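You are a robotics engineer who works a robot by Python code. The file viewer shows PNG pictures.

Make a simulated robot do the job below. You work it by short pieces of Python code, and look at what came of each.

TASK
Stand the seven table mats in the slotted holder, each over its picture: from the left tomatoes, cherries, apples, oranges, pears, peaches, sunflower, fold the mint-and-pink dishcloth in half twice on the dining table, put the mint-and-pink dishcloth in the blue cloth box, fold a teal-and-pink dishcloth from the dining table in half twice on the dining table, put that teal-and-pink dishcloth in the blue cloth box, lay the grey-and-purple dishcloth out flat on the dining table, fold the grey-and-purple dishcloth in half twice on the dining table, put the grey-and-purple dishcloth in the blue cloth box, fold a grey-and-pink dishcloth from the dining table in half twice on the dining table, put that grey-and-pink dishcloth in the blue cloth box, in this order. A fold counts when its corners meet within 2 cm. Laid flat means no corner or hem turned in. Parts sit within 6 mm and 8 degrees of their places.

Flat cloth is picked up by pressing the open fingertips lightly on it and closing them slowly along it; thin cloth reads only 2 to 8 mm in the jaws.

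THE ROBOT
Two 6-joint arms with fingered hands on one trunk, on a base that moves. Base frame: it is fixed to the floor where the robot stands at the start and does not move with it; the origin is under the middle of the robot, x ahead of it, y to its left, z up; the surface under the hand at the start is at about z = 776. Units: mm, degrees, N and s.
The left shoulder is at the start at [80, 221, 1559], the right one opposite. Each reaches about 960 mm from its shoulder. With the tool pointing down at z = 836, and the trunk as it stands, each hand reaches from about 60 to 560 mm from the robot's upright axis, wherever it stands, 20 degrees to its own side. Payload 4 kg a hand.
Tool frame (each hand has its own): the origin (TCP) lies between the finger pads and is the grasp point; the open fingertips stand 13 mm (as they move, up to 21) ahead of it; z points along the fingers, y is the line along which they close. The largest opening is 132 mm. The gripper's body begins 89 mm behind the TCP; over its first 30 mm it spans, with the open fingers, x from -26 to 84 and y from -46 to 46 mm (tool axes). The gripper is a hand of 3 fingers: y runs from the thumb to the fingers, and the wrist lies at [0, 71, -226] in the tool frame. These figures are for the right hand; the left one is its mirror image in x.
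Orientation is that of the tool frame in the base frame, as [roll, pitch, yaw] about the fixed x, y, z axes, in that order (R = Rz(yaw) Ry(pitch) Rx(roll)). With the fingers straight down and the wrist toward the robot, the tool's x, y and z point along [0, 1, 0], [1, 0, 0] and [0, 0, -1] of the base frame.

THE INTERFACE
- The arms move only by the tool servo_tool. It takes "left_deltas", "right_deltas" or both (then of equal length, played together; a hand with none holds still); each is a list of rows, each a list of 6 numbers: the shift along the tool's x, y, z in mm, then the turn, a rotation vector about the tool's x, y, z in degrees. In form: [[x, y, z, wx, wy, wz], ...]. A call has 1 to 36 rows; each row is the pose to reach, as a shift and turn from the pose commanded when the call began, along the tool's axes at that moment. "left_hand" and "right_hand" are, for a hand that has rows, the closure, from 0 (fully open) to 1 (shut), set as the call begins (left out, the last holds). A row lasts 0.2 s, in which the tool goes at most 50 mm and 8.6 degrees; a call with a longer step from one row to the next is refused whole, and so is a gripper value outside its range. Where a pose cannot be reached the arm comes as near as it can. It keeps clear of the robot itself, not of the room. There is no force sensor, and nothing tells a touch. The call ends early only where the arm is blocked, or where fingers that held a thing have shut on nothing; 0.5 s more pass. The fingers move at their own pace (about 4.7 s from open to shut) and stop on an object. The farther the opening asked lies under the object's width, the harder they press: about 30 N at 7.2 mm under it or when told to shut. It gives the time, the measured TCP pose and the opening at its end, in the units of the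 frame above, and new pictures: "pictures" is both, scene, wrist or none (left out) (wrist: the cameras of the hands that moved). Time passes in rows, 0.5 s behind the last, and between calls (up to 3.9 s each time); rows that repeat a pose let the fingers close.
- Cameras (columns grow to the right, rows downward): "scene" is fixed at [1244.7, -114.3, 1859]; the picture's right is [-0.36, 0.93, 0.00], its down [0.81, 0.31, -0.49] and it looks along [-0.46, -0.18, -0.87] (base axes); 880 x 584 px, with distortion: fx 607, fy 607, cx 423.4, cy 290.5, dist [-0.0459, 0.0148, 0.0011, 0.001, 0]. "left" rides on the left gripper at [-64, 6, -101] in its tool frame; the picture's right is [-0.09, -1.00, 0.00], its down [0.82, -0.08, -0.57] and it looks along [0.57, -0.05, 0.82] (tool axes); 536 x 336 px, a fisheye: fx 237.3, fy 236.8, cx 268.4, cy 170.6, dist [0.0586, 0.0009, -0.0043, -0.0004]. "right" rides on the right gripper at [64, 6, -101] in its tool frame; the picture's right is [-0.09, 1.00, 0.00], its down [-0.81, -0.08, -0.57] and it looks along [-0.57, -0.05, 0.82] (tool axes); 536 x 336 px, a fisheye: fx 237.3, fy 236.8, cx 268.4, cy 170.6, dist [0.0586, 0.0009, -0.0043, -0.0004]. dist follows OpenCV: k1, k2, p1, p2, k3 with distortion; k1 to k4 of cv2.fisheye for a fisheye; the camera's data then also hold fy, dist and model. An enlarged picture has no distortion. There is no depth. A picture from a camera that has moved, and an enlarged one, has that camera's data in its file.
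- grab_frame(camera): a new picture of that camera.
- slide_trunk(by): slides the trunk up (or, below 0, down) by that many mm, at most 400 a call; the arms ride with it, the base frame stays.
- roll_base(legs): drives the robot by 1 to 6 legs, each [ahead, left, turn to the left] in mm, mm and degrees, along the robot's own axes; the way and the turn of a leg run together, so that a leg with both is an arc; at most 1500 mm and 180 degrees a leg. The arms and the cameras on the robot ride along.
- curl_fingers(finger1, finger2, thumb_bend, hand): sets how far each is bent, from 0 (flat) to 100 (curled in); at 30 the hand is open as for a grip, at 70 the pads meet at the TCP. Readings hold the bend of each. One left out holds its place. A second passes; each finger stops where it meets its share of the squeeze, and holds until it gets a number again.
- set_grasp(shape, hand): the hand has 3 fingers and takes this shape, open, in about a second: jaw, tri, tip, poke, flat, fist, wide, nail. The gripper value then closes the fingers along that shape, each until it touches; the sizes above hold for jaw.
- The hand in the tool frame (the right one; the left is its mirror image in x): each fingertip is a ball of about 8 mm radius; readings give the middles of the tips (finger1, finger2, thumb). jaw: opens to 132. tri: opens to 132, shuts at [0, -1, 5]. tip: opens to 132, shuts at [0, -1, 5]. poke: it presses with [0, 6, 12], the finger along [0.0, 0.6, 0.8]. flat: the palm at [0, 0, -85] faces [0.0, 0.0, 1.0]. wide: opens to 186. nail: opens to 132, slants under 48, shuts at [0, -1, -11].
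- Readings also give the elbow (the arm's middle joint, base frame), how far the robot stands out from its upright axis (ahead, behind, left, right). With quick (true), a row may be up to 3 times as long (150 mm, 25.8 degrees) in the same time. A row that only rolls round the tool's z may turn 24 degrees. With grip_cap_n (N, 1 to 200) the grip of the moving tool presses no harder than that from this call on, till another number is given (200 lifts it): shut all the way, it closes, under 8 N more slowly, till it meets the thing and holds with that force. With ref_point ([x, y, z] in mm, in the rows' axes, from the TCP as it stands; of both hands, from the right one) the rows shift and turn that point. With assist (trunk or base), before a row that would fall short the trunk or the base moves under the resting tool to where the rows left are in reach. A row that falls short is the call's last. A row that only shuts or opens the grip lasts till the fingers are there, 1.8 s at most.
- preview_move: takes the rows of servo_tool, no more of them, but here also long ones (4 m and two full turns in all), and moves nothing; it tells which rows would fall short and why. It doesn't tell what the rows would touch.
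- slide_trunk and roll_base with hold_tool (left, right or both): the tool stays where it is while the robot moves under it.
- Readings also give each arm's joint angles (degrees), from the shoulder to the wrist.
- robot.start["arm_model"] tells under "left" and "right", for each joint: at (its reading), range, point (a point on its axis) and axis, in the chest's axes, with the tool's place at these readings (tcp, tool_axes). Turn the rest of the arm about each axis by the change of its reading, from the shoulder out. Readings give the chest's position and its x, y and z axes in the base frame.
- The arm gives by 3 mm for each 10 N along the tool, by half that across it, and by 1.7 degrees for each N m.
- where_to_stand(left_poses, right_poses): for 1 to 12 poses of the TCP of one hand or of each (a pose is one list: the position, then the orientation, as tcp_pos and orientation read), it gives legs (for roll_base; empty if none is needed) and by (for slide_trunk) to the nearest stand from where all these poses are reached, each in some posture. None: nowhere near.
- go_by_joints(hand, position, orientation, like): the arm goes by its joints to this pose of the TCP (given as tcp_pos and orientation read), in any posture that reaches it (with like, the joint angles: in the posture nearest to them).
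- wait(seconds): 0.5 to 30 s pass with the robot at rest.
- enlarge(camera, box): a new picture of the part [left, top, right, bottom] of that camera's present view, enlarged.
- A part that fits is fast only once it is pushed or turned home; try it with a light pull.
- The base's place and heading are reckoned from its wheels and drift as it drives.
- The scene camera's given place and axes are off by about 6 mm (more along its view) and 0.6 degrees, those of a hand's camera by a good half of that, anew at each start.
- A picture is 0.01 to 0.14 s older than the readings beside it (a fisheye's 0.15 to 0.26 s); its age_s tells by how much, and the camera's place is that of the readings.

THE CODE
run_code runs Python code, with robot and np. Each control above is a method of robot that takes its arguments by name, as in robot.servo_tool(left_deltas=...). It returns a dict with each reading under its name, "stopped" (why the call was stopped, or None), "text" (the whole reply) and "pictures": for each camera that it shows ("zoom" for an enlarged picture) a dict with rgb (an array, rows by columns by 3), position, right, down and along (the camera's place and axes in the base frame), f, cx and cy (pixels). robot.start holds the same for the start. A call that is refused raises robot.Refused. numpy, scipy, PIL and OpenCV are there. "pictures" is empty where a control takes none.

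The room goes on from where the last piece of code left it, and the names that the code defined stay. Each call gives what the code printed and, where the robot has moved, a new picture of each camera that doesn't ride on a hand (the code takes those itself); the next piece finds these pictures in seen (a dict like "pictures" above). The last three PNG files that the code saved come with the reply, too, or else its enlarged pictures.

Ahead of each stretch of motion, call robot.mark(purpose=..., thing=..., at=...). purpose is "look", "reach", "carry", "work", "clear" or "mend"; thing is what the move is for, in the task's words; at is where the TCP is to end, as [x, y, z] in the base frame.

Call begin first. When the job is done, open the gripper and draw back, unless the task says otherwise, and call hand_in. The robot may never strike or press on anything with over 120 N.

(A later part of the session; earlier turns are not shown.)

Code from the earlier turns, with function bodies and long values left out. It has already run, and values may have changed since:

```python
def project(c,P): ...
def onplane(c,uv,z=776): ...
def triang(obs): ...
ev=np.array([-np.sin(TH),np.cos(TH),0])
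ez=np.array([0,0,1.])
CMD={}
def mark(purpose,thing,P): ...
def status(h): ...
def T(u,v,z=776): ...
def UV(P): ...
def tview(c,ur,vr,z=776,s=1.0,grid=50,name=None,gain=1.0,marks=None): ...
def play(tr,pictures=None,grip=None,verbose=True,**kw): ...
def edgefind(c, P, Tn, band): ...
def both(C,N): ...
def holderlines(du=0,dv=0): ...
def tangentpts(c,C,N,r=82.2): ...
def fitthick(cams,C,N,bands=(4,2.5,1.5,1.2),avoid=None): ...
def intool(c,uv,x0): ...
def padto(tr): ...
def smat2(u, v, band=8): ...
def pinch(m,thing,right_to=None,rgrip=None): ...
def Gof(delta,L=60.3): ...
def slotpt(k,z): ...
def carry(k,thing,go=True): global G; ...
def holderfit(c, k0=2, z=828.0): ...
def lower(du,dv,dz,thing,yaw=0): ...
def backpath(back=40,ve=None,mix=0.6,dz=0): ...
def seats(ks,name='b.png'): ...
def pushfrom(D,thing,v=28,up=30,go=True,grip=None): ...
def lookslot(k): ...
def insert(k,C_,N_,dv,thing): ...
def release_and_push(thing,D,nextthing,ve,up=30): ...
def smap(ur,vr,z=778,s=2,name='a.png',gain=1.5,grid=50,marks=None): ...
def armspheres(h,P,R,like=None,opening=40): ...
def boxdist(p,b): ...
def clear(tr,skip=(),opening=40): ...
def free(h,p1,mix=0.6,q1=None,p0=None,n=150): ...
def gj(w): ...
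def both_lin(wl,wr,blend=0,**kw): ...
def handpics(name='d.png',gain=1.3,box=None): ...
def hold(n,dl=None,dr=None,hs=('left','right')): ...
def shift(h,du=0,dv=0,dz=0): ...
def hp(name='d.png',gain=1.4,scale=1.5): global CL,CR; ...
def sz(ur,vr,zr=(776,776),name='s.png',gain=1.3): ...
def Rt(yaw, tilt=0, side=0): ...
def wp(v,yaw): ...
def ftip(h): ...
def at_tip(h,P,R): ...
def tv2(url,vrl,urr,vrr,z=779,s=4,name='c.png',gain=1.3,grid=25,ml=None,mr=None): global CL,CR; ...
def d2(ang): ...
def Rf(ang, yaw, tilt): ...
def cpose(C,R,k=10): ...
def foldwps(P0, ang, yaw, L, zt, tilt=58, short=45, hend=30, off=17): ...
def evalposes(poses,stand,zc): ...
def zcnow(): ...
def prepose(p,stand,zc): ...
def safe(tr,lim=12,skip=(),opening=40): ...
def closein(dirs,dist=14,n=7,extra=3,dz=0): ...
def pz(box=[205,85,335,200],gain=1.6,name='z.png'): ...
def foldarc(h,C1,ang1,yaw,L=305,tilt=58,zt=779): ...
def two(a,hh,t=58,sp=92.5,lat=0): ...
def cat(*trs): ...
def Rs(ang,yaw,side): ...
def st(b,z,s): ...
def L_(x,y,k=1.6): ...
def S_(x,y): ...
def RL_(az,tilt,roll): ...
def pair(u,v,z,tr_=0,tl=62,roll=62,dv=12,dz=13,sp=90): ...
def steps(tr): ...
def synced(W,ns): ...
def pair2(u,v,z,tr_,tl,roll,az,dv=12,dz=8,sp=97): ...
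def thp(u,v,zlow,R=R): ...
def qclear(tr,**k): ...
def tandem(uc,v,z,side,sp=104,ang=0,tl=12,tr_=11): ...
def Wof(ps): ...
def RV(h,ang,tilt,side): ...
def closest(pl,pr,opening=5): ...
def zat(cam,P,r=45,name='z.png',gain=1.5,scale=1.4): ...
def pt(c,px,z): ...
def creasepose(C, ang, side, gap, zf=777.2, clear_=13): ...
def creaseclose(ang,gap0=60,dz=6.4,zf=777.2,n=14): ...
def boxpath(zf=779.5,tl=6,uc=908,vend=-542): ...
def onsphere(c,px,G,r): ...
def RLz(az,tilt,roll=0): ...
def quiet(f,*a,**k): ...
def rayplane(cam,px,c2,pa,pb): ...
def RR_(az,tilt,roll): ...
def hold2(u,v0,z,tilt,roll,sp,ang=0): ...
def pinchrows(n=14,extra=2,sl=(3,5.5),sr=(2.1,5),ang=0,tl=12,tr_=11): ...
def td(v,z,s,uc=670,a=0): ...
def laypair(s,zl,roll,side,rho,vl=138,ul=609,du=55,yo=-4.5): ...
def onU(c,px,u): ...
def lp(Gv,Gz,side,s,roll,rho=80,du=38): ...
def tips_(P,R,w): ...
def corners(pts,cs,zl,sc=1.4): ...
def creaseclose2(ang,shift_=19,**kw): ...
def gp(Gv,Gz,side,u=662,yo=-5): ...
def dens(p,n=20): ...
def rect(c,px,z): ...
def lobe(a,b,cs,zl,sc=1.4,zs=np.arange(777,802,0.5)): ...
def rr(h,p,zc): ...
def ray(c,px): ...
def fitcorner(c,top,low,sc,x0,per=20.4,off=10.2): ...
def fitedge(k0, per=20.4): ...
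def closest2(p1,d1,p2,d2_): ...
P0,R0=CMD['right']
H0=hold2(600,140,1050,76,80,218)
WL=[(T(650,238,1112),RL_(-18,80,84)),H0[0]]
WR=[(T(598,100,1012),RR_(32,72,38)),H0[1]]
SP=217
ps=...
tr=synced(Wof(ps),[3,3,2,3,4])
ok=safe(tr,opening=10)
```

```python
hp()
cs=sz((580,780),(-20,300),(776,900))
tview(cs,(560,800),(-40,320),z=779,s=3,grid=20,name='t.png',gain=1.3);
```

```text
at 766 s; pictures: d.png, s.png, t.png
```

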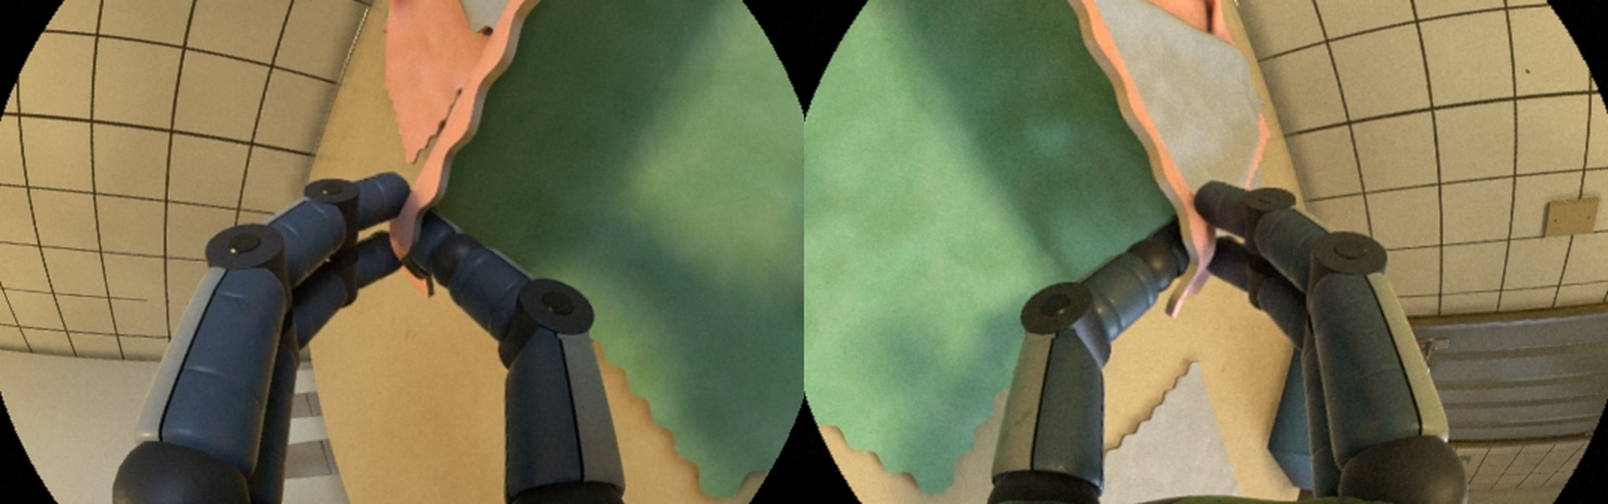

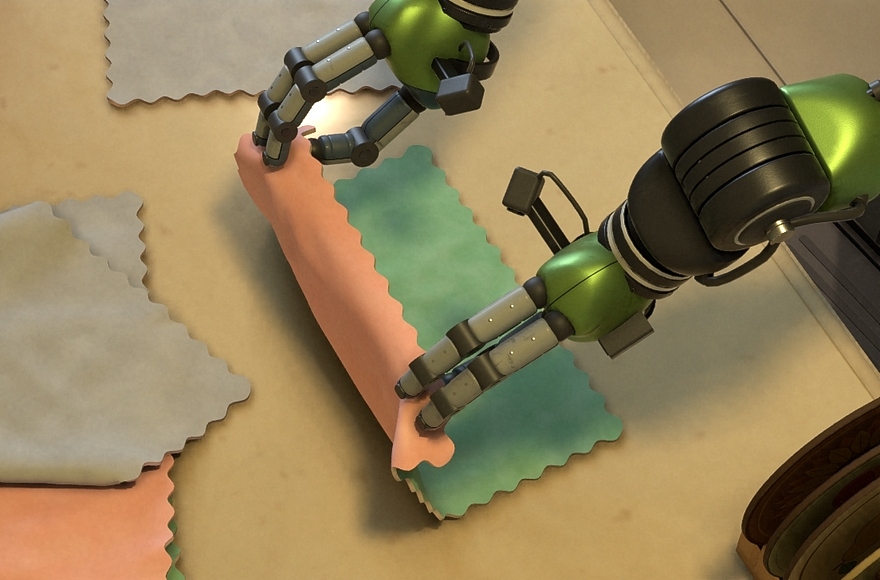

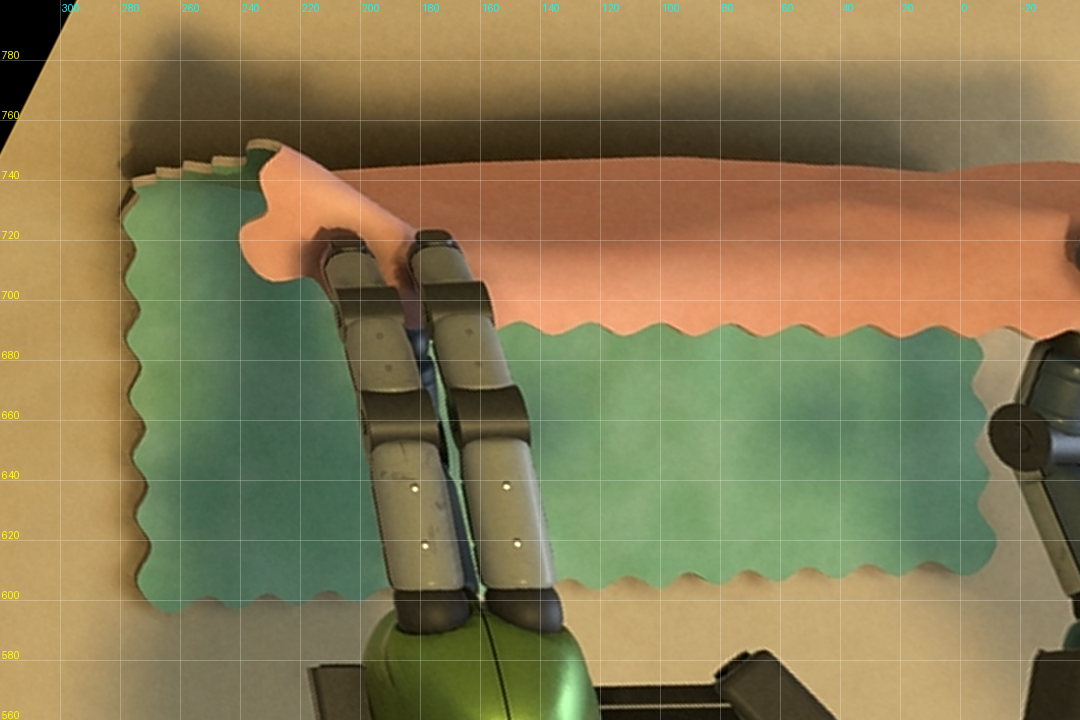

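```python
zl=zat('left',CMD['left'][0]+20*ev,r=45,name='z.png'); zr=zat('right',CMD['right'][0]-20*ev,r=45,name='z2.png')
print(project(cs,np.array([T(732,285,874),T(720,0,885)])))
cs2=sz((705,775),(-10,50),(870,900),name='s2.png',gain=1.5)
```

```text
[[460.2 457. ]
 [285.8 112.5]]
at 766 s; pictures: z.png, z2.png, s2.png
```

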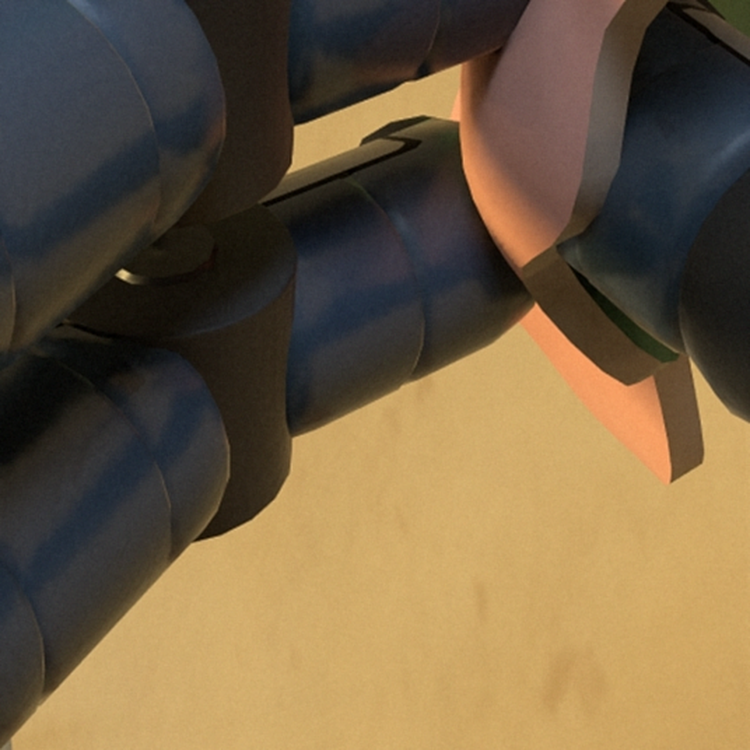

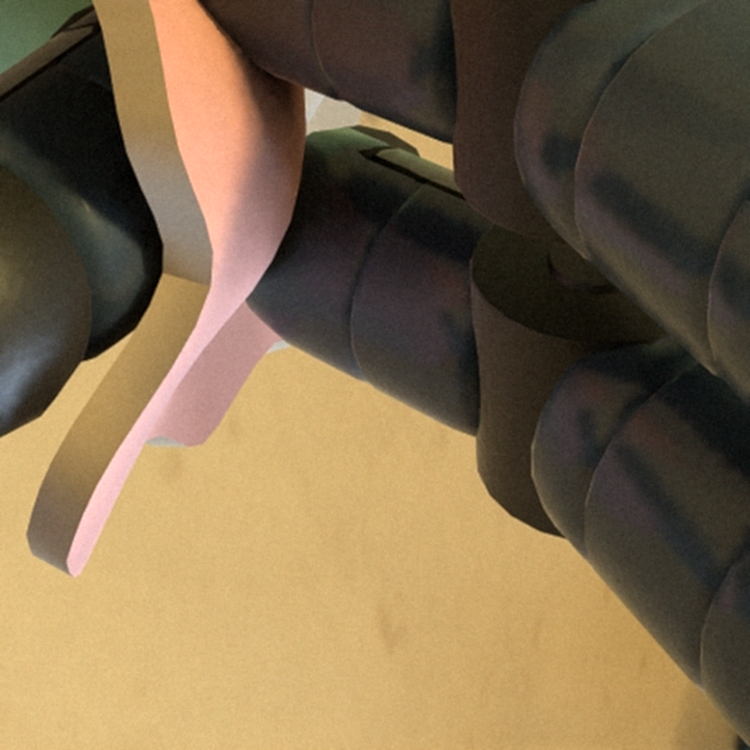

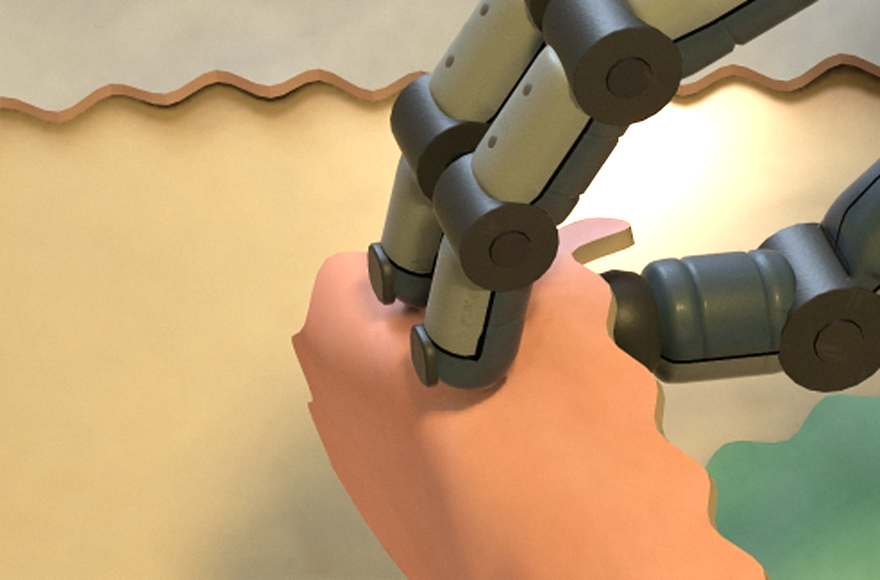

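```python
r=triang([(cs,np.array([446,464.])),(zl,np.array([671,480.])/1.4)]); print('L corner',UV(r[0]),r[1], CMD['left'][1].T@(r[0]-CMD['left'][0]))
r=triang([(cs2,np.array([622,222.])),(zr,np.array([76,572.])/1.4)]); print('R corner',UV(r[0]),r[1], CMD['right'][1].T@(r[0]-CMD['right'][0]))
for px in [(606,292),(657,385),(708,482),(765,572)]:
    print([UV(np.ravel(onplane(cs2,np.array(px,float),z))) for z in (900,906)])
hp()
```

```text
L corner [740.7 281.7 867. ] [np.float64(0.6612287873295684), np.float64(0.6612287873294916)] [ 40.4 -17.   14.5]
R corner [710.1  23.4 892.4] [np.float64(0.9522130326442012), np.float64(0.9522130326440204)] [-12.9 -13.3 -23.4]
[array([720.8,  42. , 900. ]), array([722.6,  46.5, 906. ])]
[array([721.4,  62.5, 900. ]), array([723.1,  66.8, 906. ])]
[array([722.2,  83.3, 900. ]), array([723.9,  87.5, 906. ])]
[array([721.6, 103. , 900. ]), array([723.3, 107.1, 906. ])]
at 766 s; pictures: d.png
```

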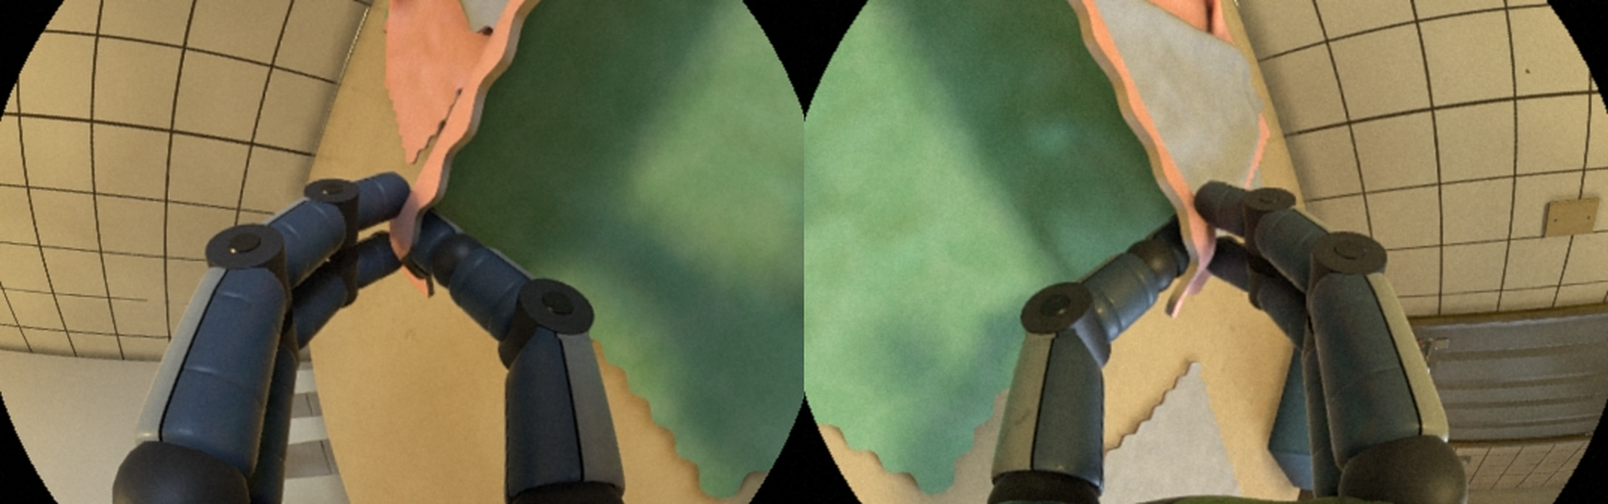

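```python
def h2(u,v0,zl_,zr_,tilt,roll,ang,sp=None,az=None):
    sp=sp or SP; az=ang if az is None else az
    b=d2(ang+90); return (T(u,v0,zl_)+b*sp/2,RL_(az,tilt,roll)),(T(u,v0,zr_)-b*sp/2,RR_(az,tilt,roll))
ps=[h2(712,126,890,880,66,70,4,sp=216.5,az=2),h2(676,119,867,858,64,68,6.5,az=4),h2(642,118,836,833,62,66,7.3,az=4)]
tr=synced(Wof(ps),[4,3,4]); ok=safe(tr,opening=10); print(ok)
mark('mend','teal-and-pink dishcloth',ps[-1][1][0])
if ok: play(tr)
```

```text
clear: {'col left': 52, 'table left': 33, 'col right': 58, 'table right': 30, 'arms': 50}
True
left at [627.8 225.2 836.8] err [-0.4 -0.4  0.8] ang [-0.  -0.2  0.1] w 0.0 t 768.5
right at [655.3  10.7 833.9] err [-0.5  0.4  0.9] ang [-0.2  0.2 -0.1] w 0.0 t 768.5
at 769 s; pictures: scene
```

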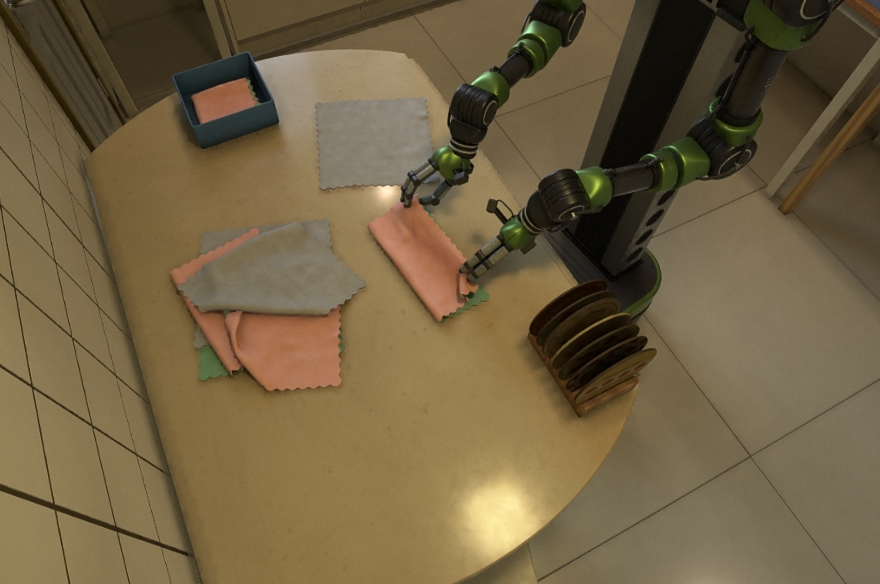

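```python
hp()
cs=sz((580,780),(-20,300),(776,850))
tview(cs,(560,800),(-40,320),z=782,s=3.5,grid=20,name='t.png',gain=1.3);
```

```text
at 769 s; pictures: d.png, s.png, t.png
```

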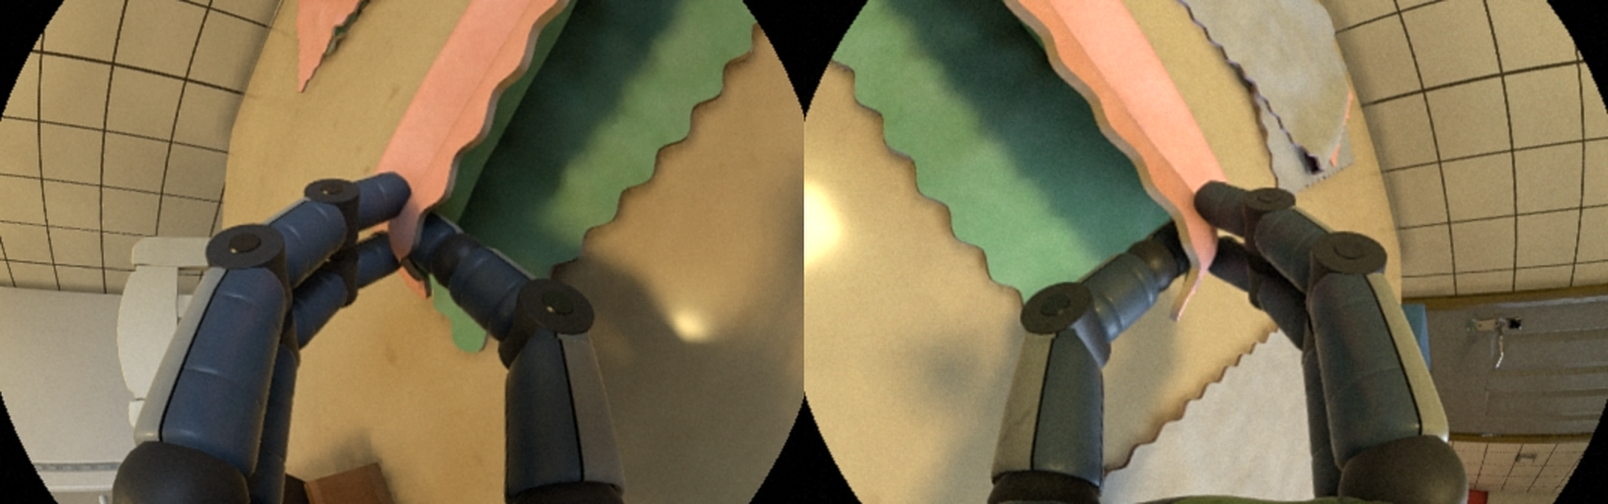

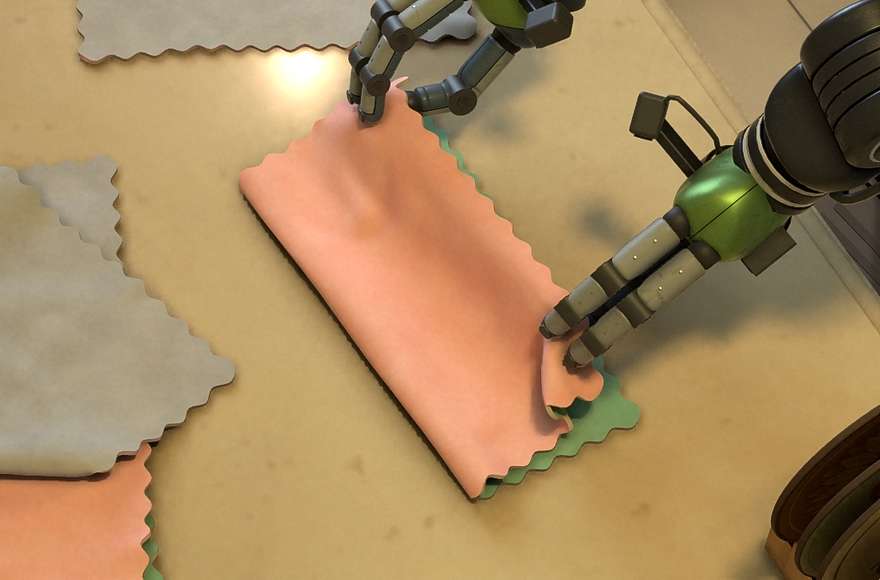

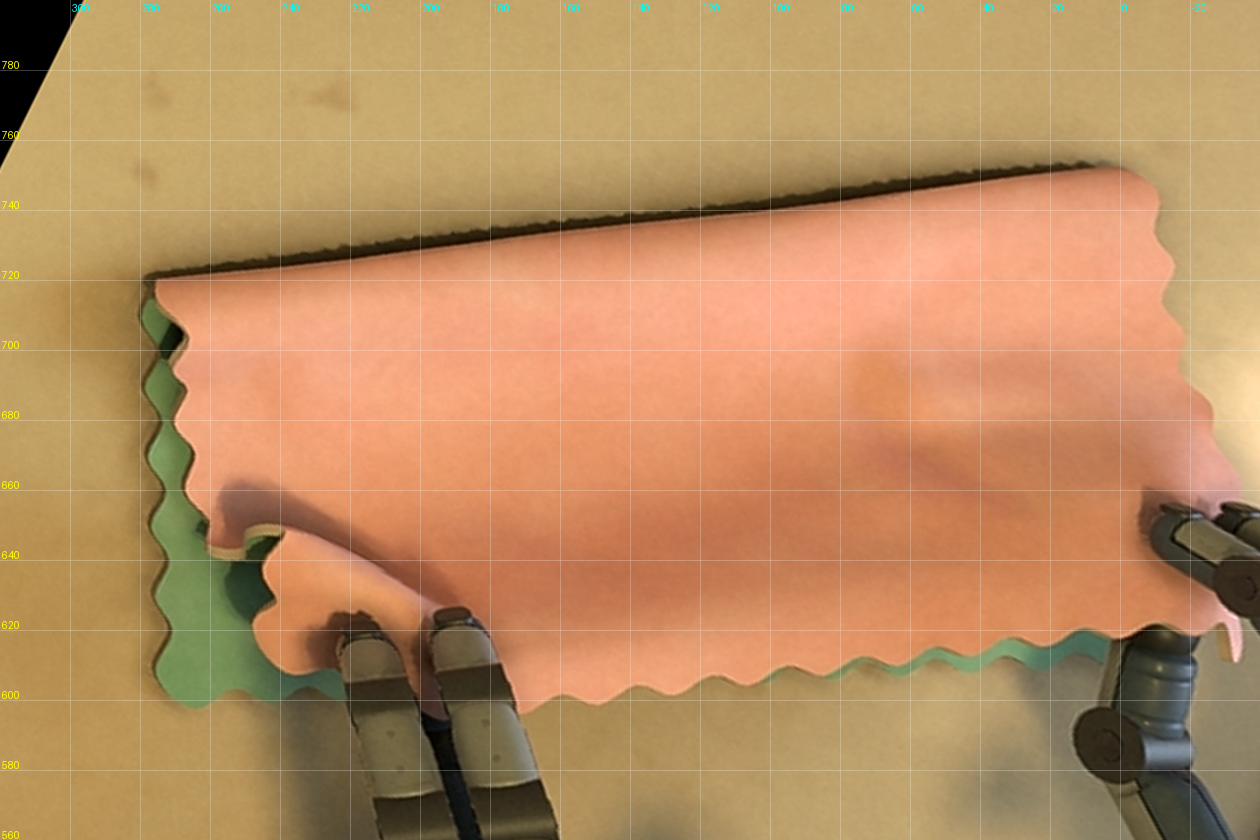

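```python
ps=[h2(690,120,890,876,64,68,6,az=4),h2(744,122,906,890,67,70,5,sp=216,az=3),h2(758,121,886,874,67,70,5.5,sp=216,az=3),h2(720,119,856,850,64,68,6.5,az=4),h2(672,118,833,830,62,66,7.3,az=4)]
tr=synced(Wof(ps),[4,4,3,4,4]); ok=safe(tr,opening=10); print(ok)
mark('mend','teal-and-pink dishcloth',ps[-1][1][0])
if ok: play(tr)
```

```text
clear: {'col left': 54, 'table left': 30, 'col right': 59, 'table right': 27, 'arms': 53}
True
left at [657.3 225.4 833.3] err [-0.9 -0.2  0.3] ang [-0.2 -0.1  0. ] w 0.0 t 772.9
right at [685.3  10.7 830.8] err [-0.4  0.3  0.8] ang [-0.3 -0.1 -0.1] w 0.0 t 772.9
at 773 s; pictures: scene
```

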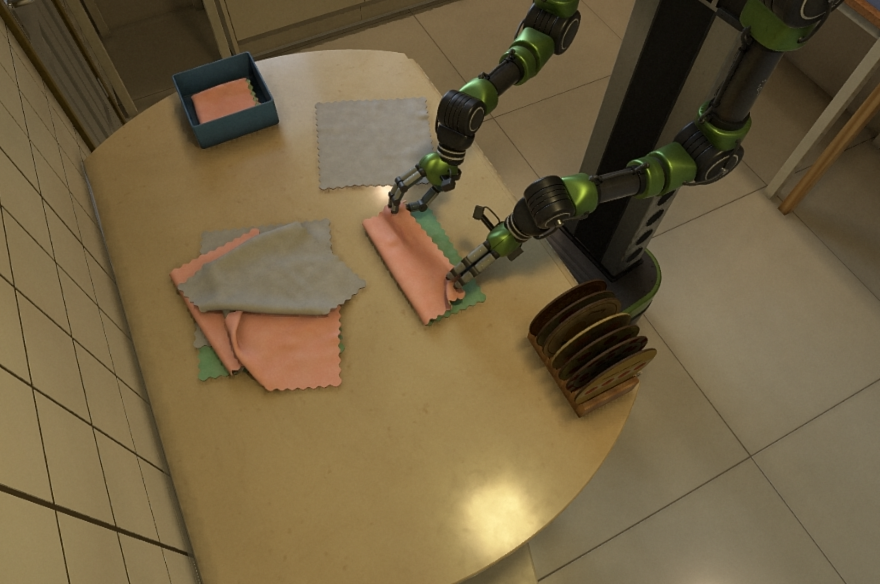

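```python
cs=sz((580,780),(-20,300),(776,850))
tview(cs,(560,800),(-40,320),z=782,s=3.5,grid=20,name='t.png',gain=1.3);
```

```text
at 773 s; pictures: s.png, t.png
```

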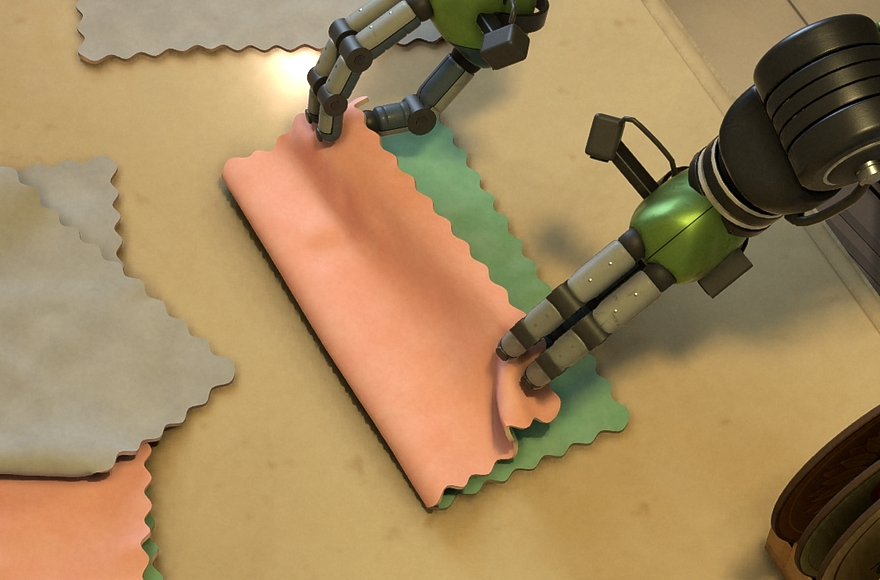

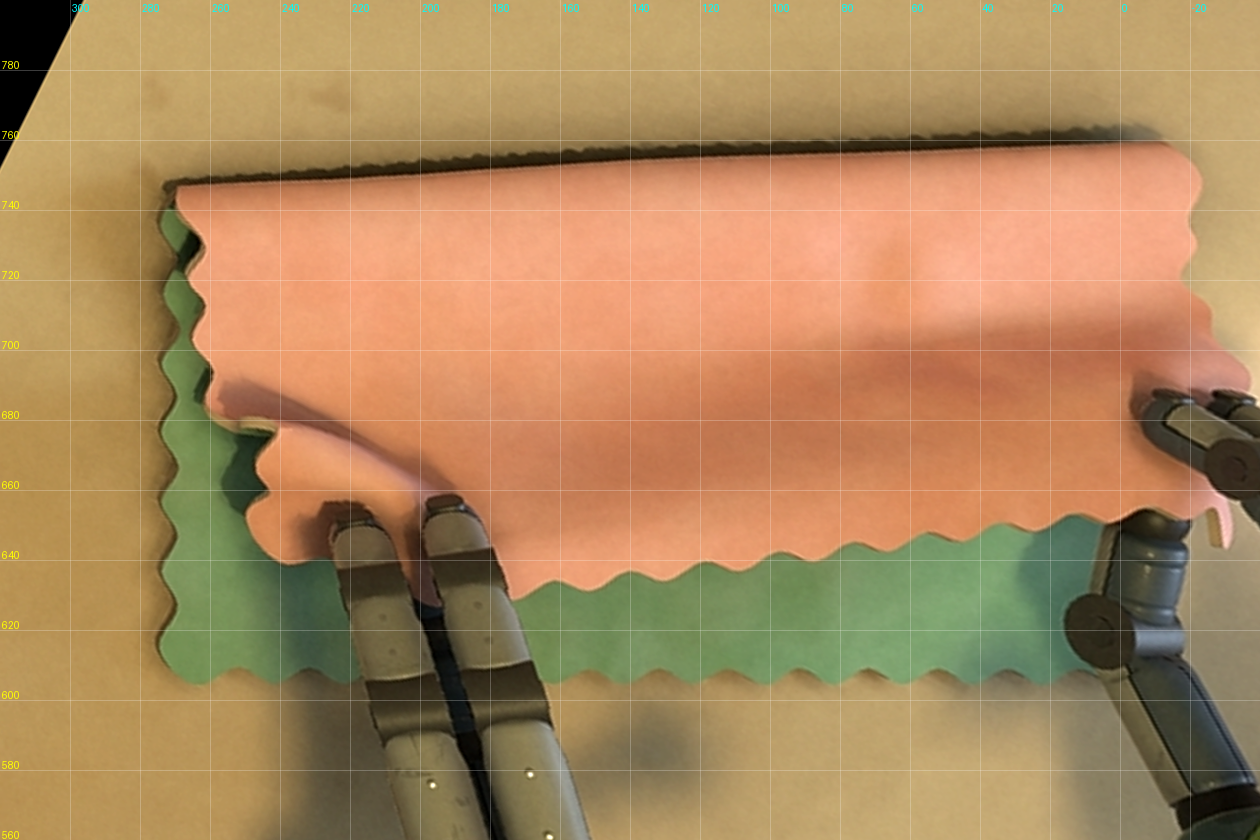

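```python
ps=[h2(652,117,824,823,62,66,3.5,sp=216.5,az=2),h2(630,117,812,812,62,66,0.5,sp=216.5,az=0)]
tr=synced(Wof(ps),[3,4]); ok=safe(tr,opening=10,lim=5); print(ok)
mark('mend','teal-and-pink dishcloth',ps[-1][1][0])
if ok: play(tr)
```

```text
clear: {'col left': 52, 'mats left': 58, 'table left': 9, 'col right': 59, 'table right': 9, 'arms': 57}
True
left at [628.3 225.2 812.2] err [-0.7 -0.   0.2] ang [ 0.2  0.3 -0.1] w 0.0 t 774.8
right at [630.8   9.1 812.8] err [-0.2  0.4  0.8] ang [-0.1 -0.2 -0. ] w 0.0 t 774.8
at 775 s; pictures: scene
```

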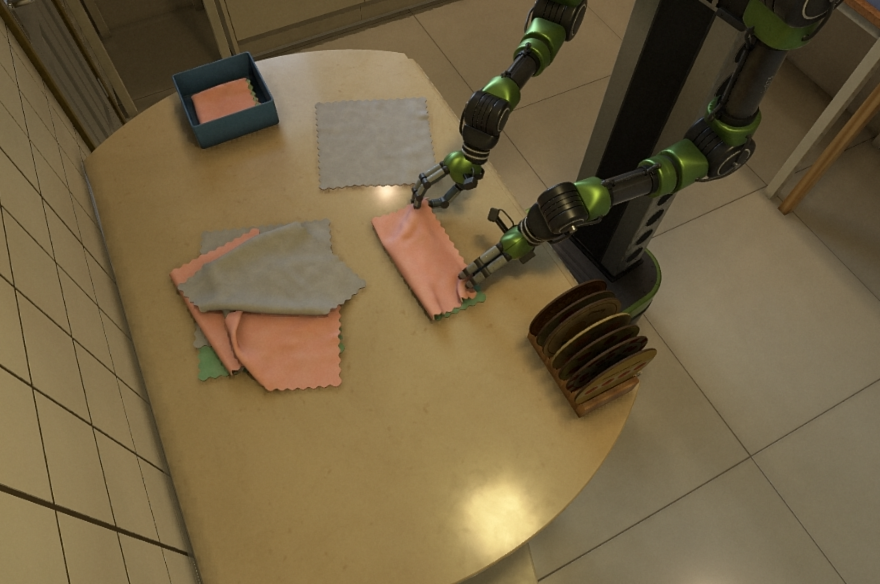

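```python
hp()
cs=sz((580,780),(-20,300),(776,830))
tview(cs,(560,800),(-40,320),z=782,s=3.5,grid=20,name='t.png',gain=1.3);
```

```text
at 775 s; pictures: d.png, s.png, t.png
```

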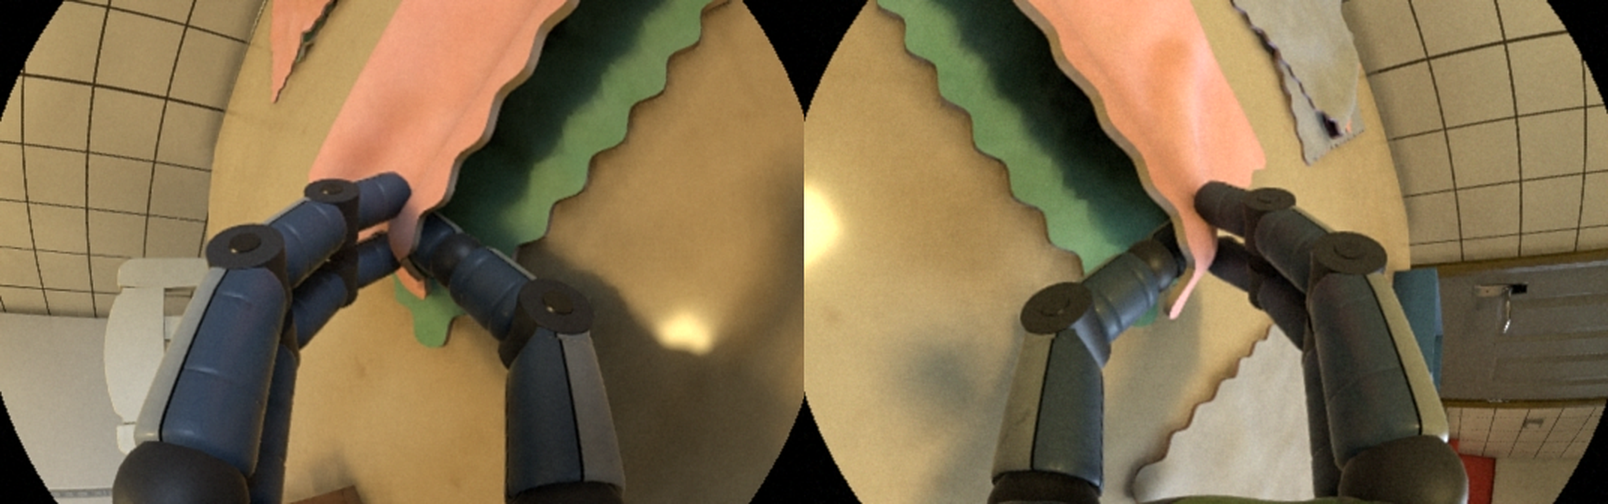

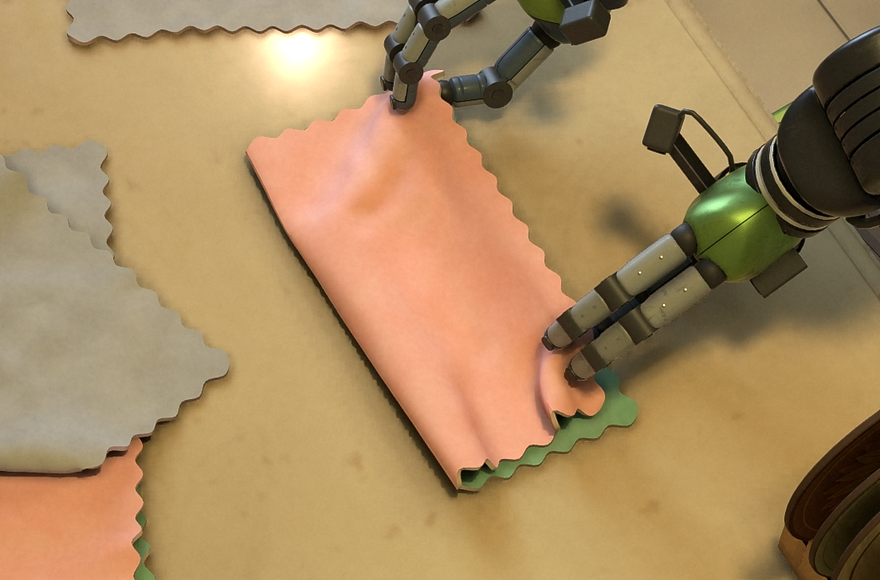

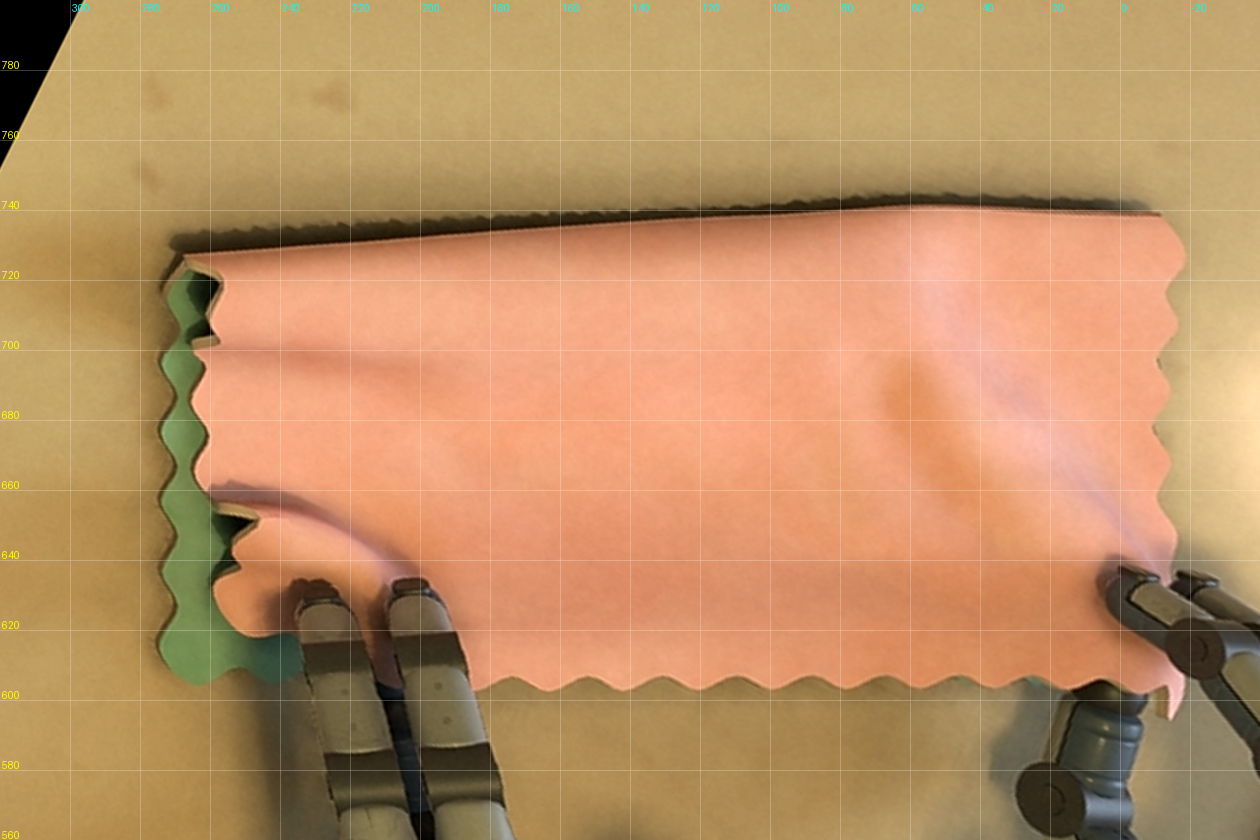

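```python
def lv(u,z,tilt,roll,v0=120,sp=216): return hold2(u,v0,z,tilt,roll,sp)
ps=[lv(680,872,64,68,119),lv(738,900,67,70),lv(754,882,67,70),lv(716,854,64,68),lv(676,832,62,66),lv(643,812,62,66)]
tr=synced(Wof(ps),[4,3,3,3,3,4]); ok=safe(tr,opening=10,lim=5); print(ok)
mark('mend','teal-and-pink dishcloth',ps[-1][1][0])
if ok: play(tr)
```

```text
clear: {'col left': 53, 'mats left': 56, 'table left': 9, 'col right': 59, 'table right': 9, 'arms': 52}
True
left at [643.  227.9 812.9] err [ 0.  -0.1  0.9] ang [ 0.1 -0.1  0.1] w 0.0 t 779.3
right at [642.3  12.4 812.7] err [-0.7  0.4  0.7] ang [-0.2  0.   0. ] w 0.0 t 779.3
at 779 s; pictures: scene
```

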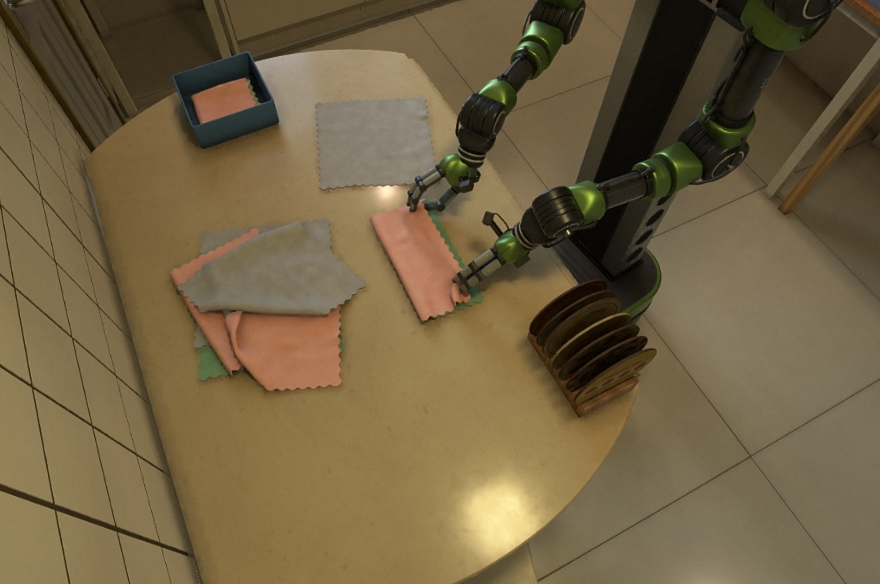

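```python
cs=sz((580,780),(-20,300),(776,830))
tview(cs,(560,800),(-40,320),z=782,s=3.5,grid=20,name='t.png',gain=1.3);
```

```text
at 779 s; pictures: s.png, t.png
```

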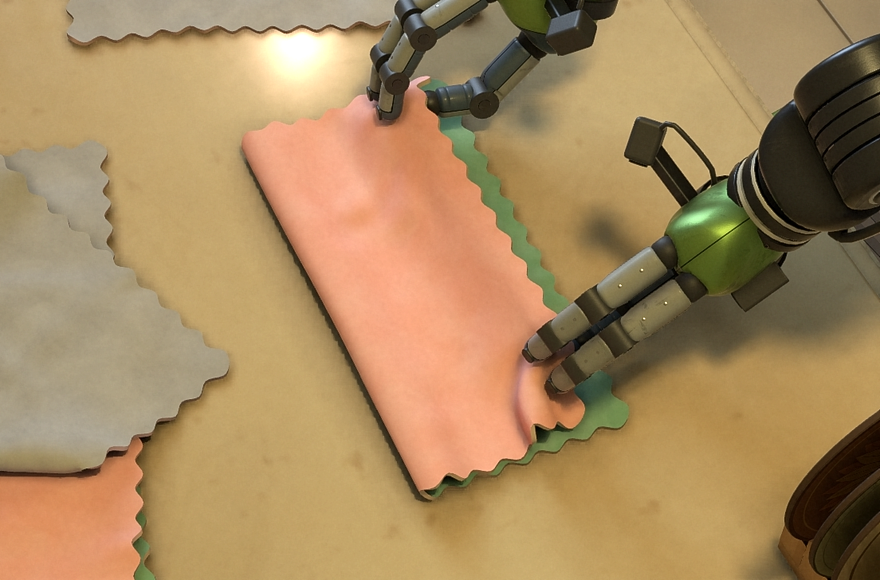

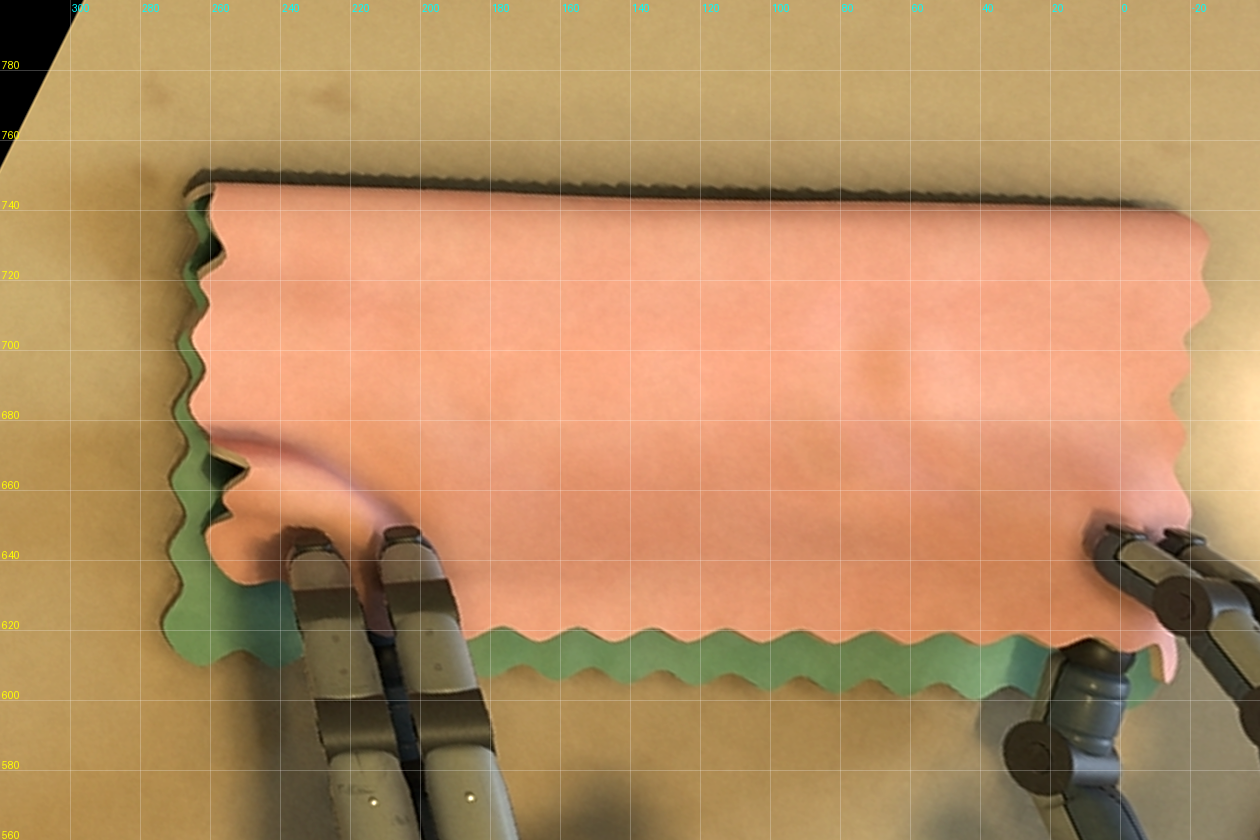

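```python
PL,RL=CMD['left']; PR,RR=CMD['right']
PL1=T(642.5,227,811); PR1=T(638,11.5,811)
mark('mend','teal-and-pink dishcloth',PR1)
play(synced({'left':[(PL1,RL)],'right':[(PR1,RR)]},[2]),verbose=False)
WL=[(PL1+1.5*ez,RL),(T(604,236,812),RL),(T(570,240,838),RL_(0,62,60))]
WR=[(PR1+1.5*ez,RR),(T(596,4,812),RR),(T(570,5,842),RR_(0,60,60))]
tr=synced({'left':WL,'right':WR},[4,4,3]); print(safe(tr,opening=22,lim=3))
mark('clear','teal-and-pink dishcloth',WR[-1][0])
play(tr,grip={'left':gj(22),'right':gj(22)})
```

```text
clear: {'col left': 37, 'mats left': 46, 'table left': 8, 'table right': 8, 'arms': 56}
True
left at [569.2 240.3 838.5] err [-0.8  0.3  0.5] ang [ 0.1  0.  -0. ] w 24.2 t 783.6
right at [568.9   4.7 842.7] err [-1.1 -0.3  0.7] ang [-0.1 -0.1  0.1] w 23.3 t 783.6
at 784 s; pictures: scene
```

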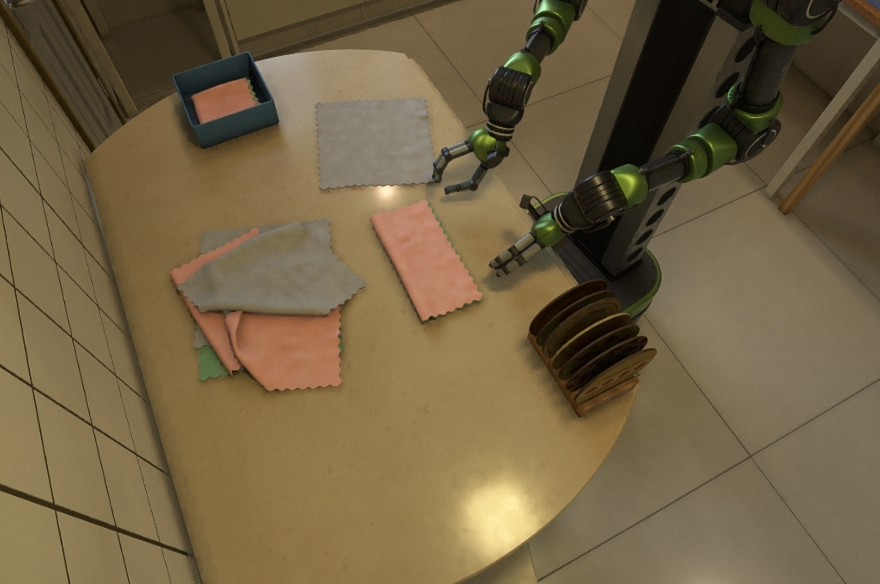

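```python
cs=sz((580,780),(-30,290),(776,800))
tview(cs,(560,800),(-40,320),z=781,s=3.5,grid=20,name='t.png',gain=1.3);
zl=zat('left',T(615,262,781),r=40,name='z.png'); zr=zat('right',T(605,-3,781),r=40,name='z2.png')
```

```text
at 784 s; pictures: t.png, z.png, z2.png
```

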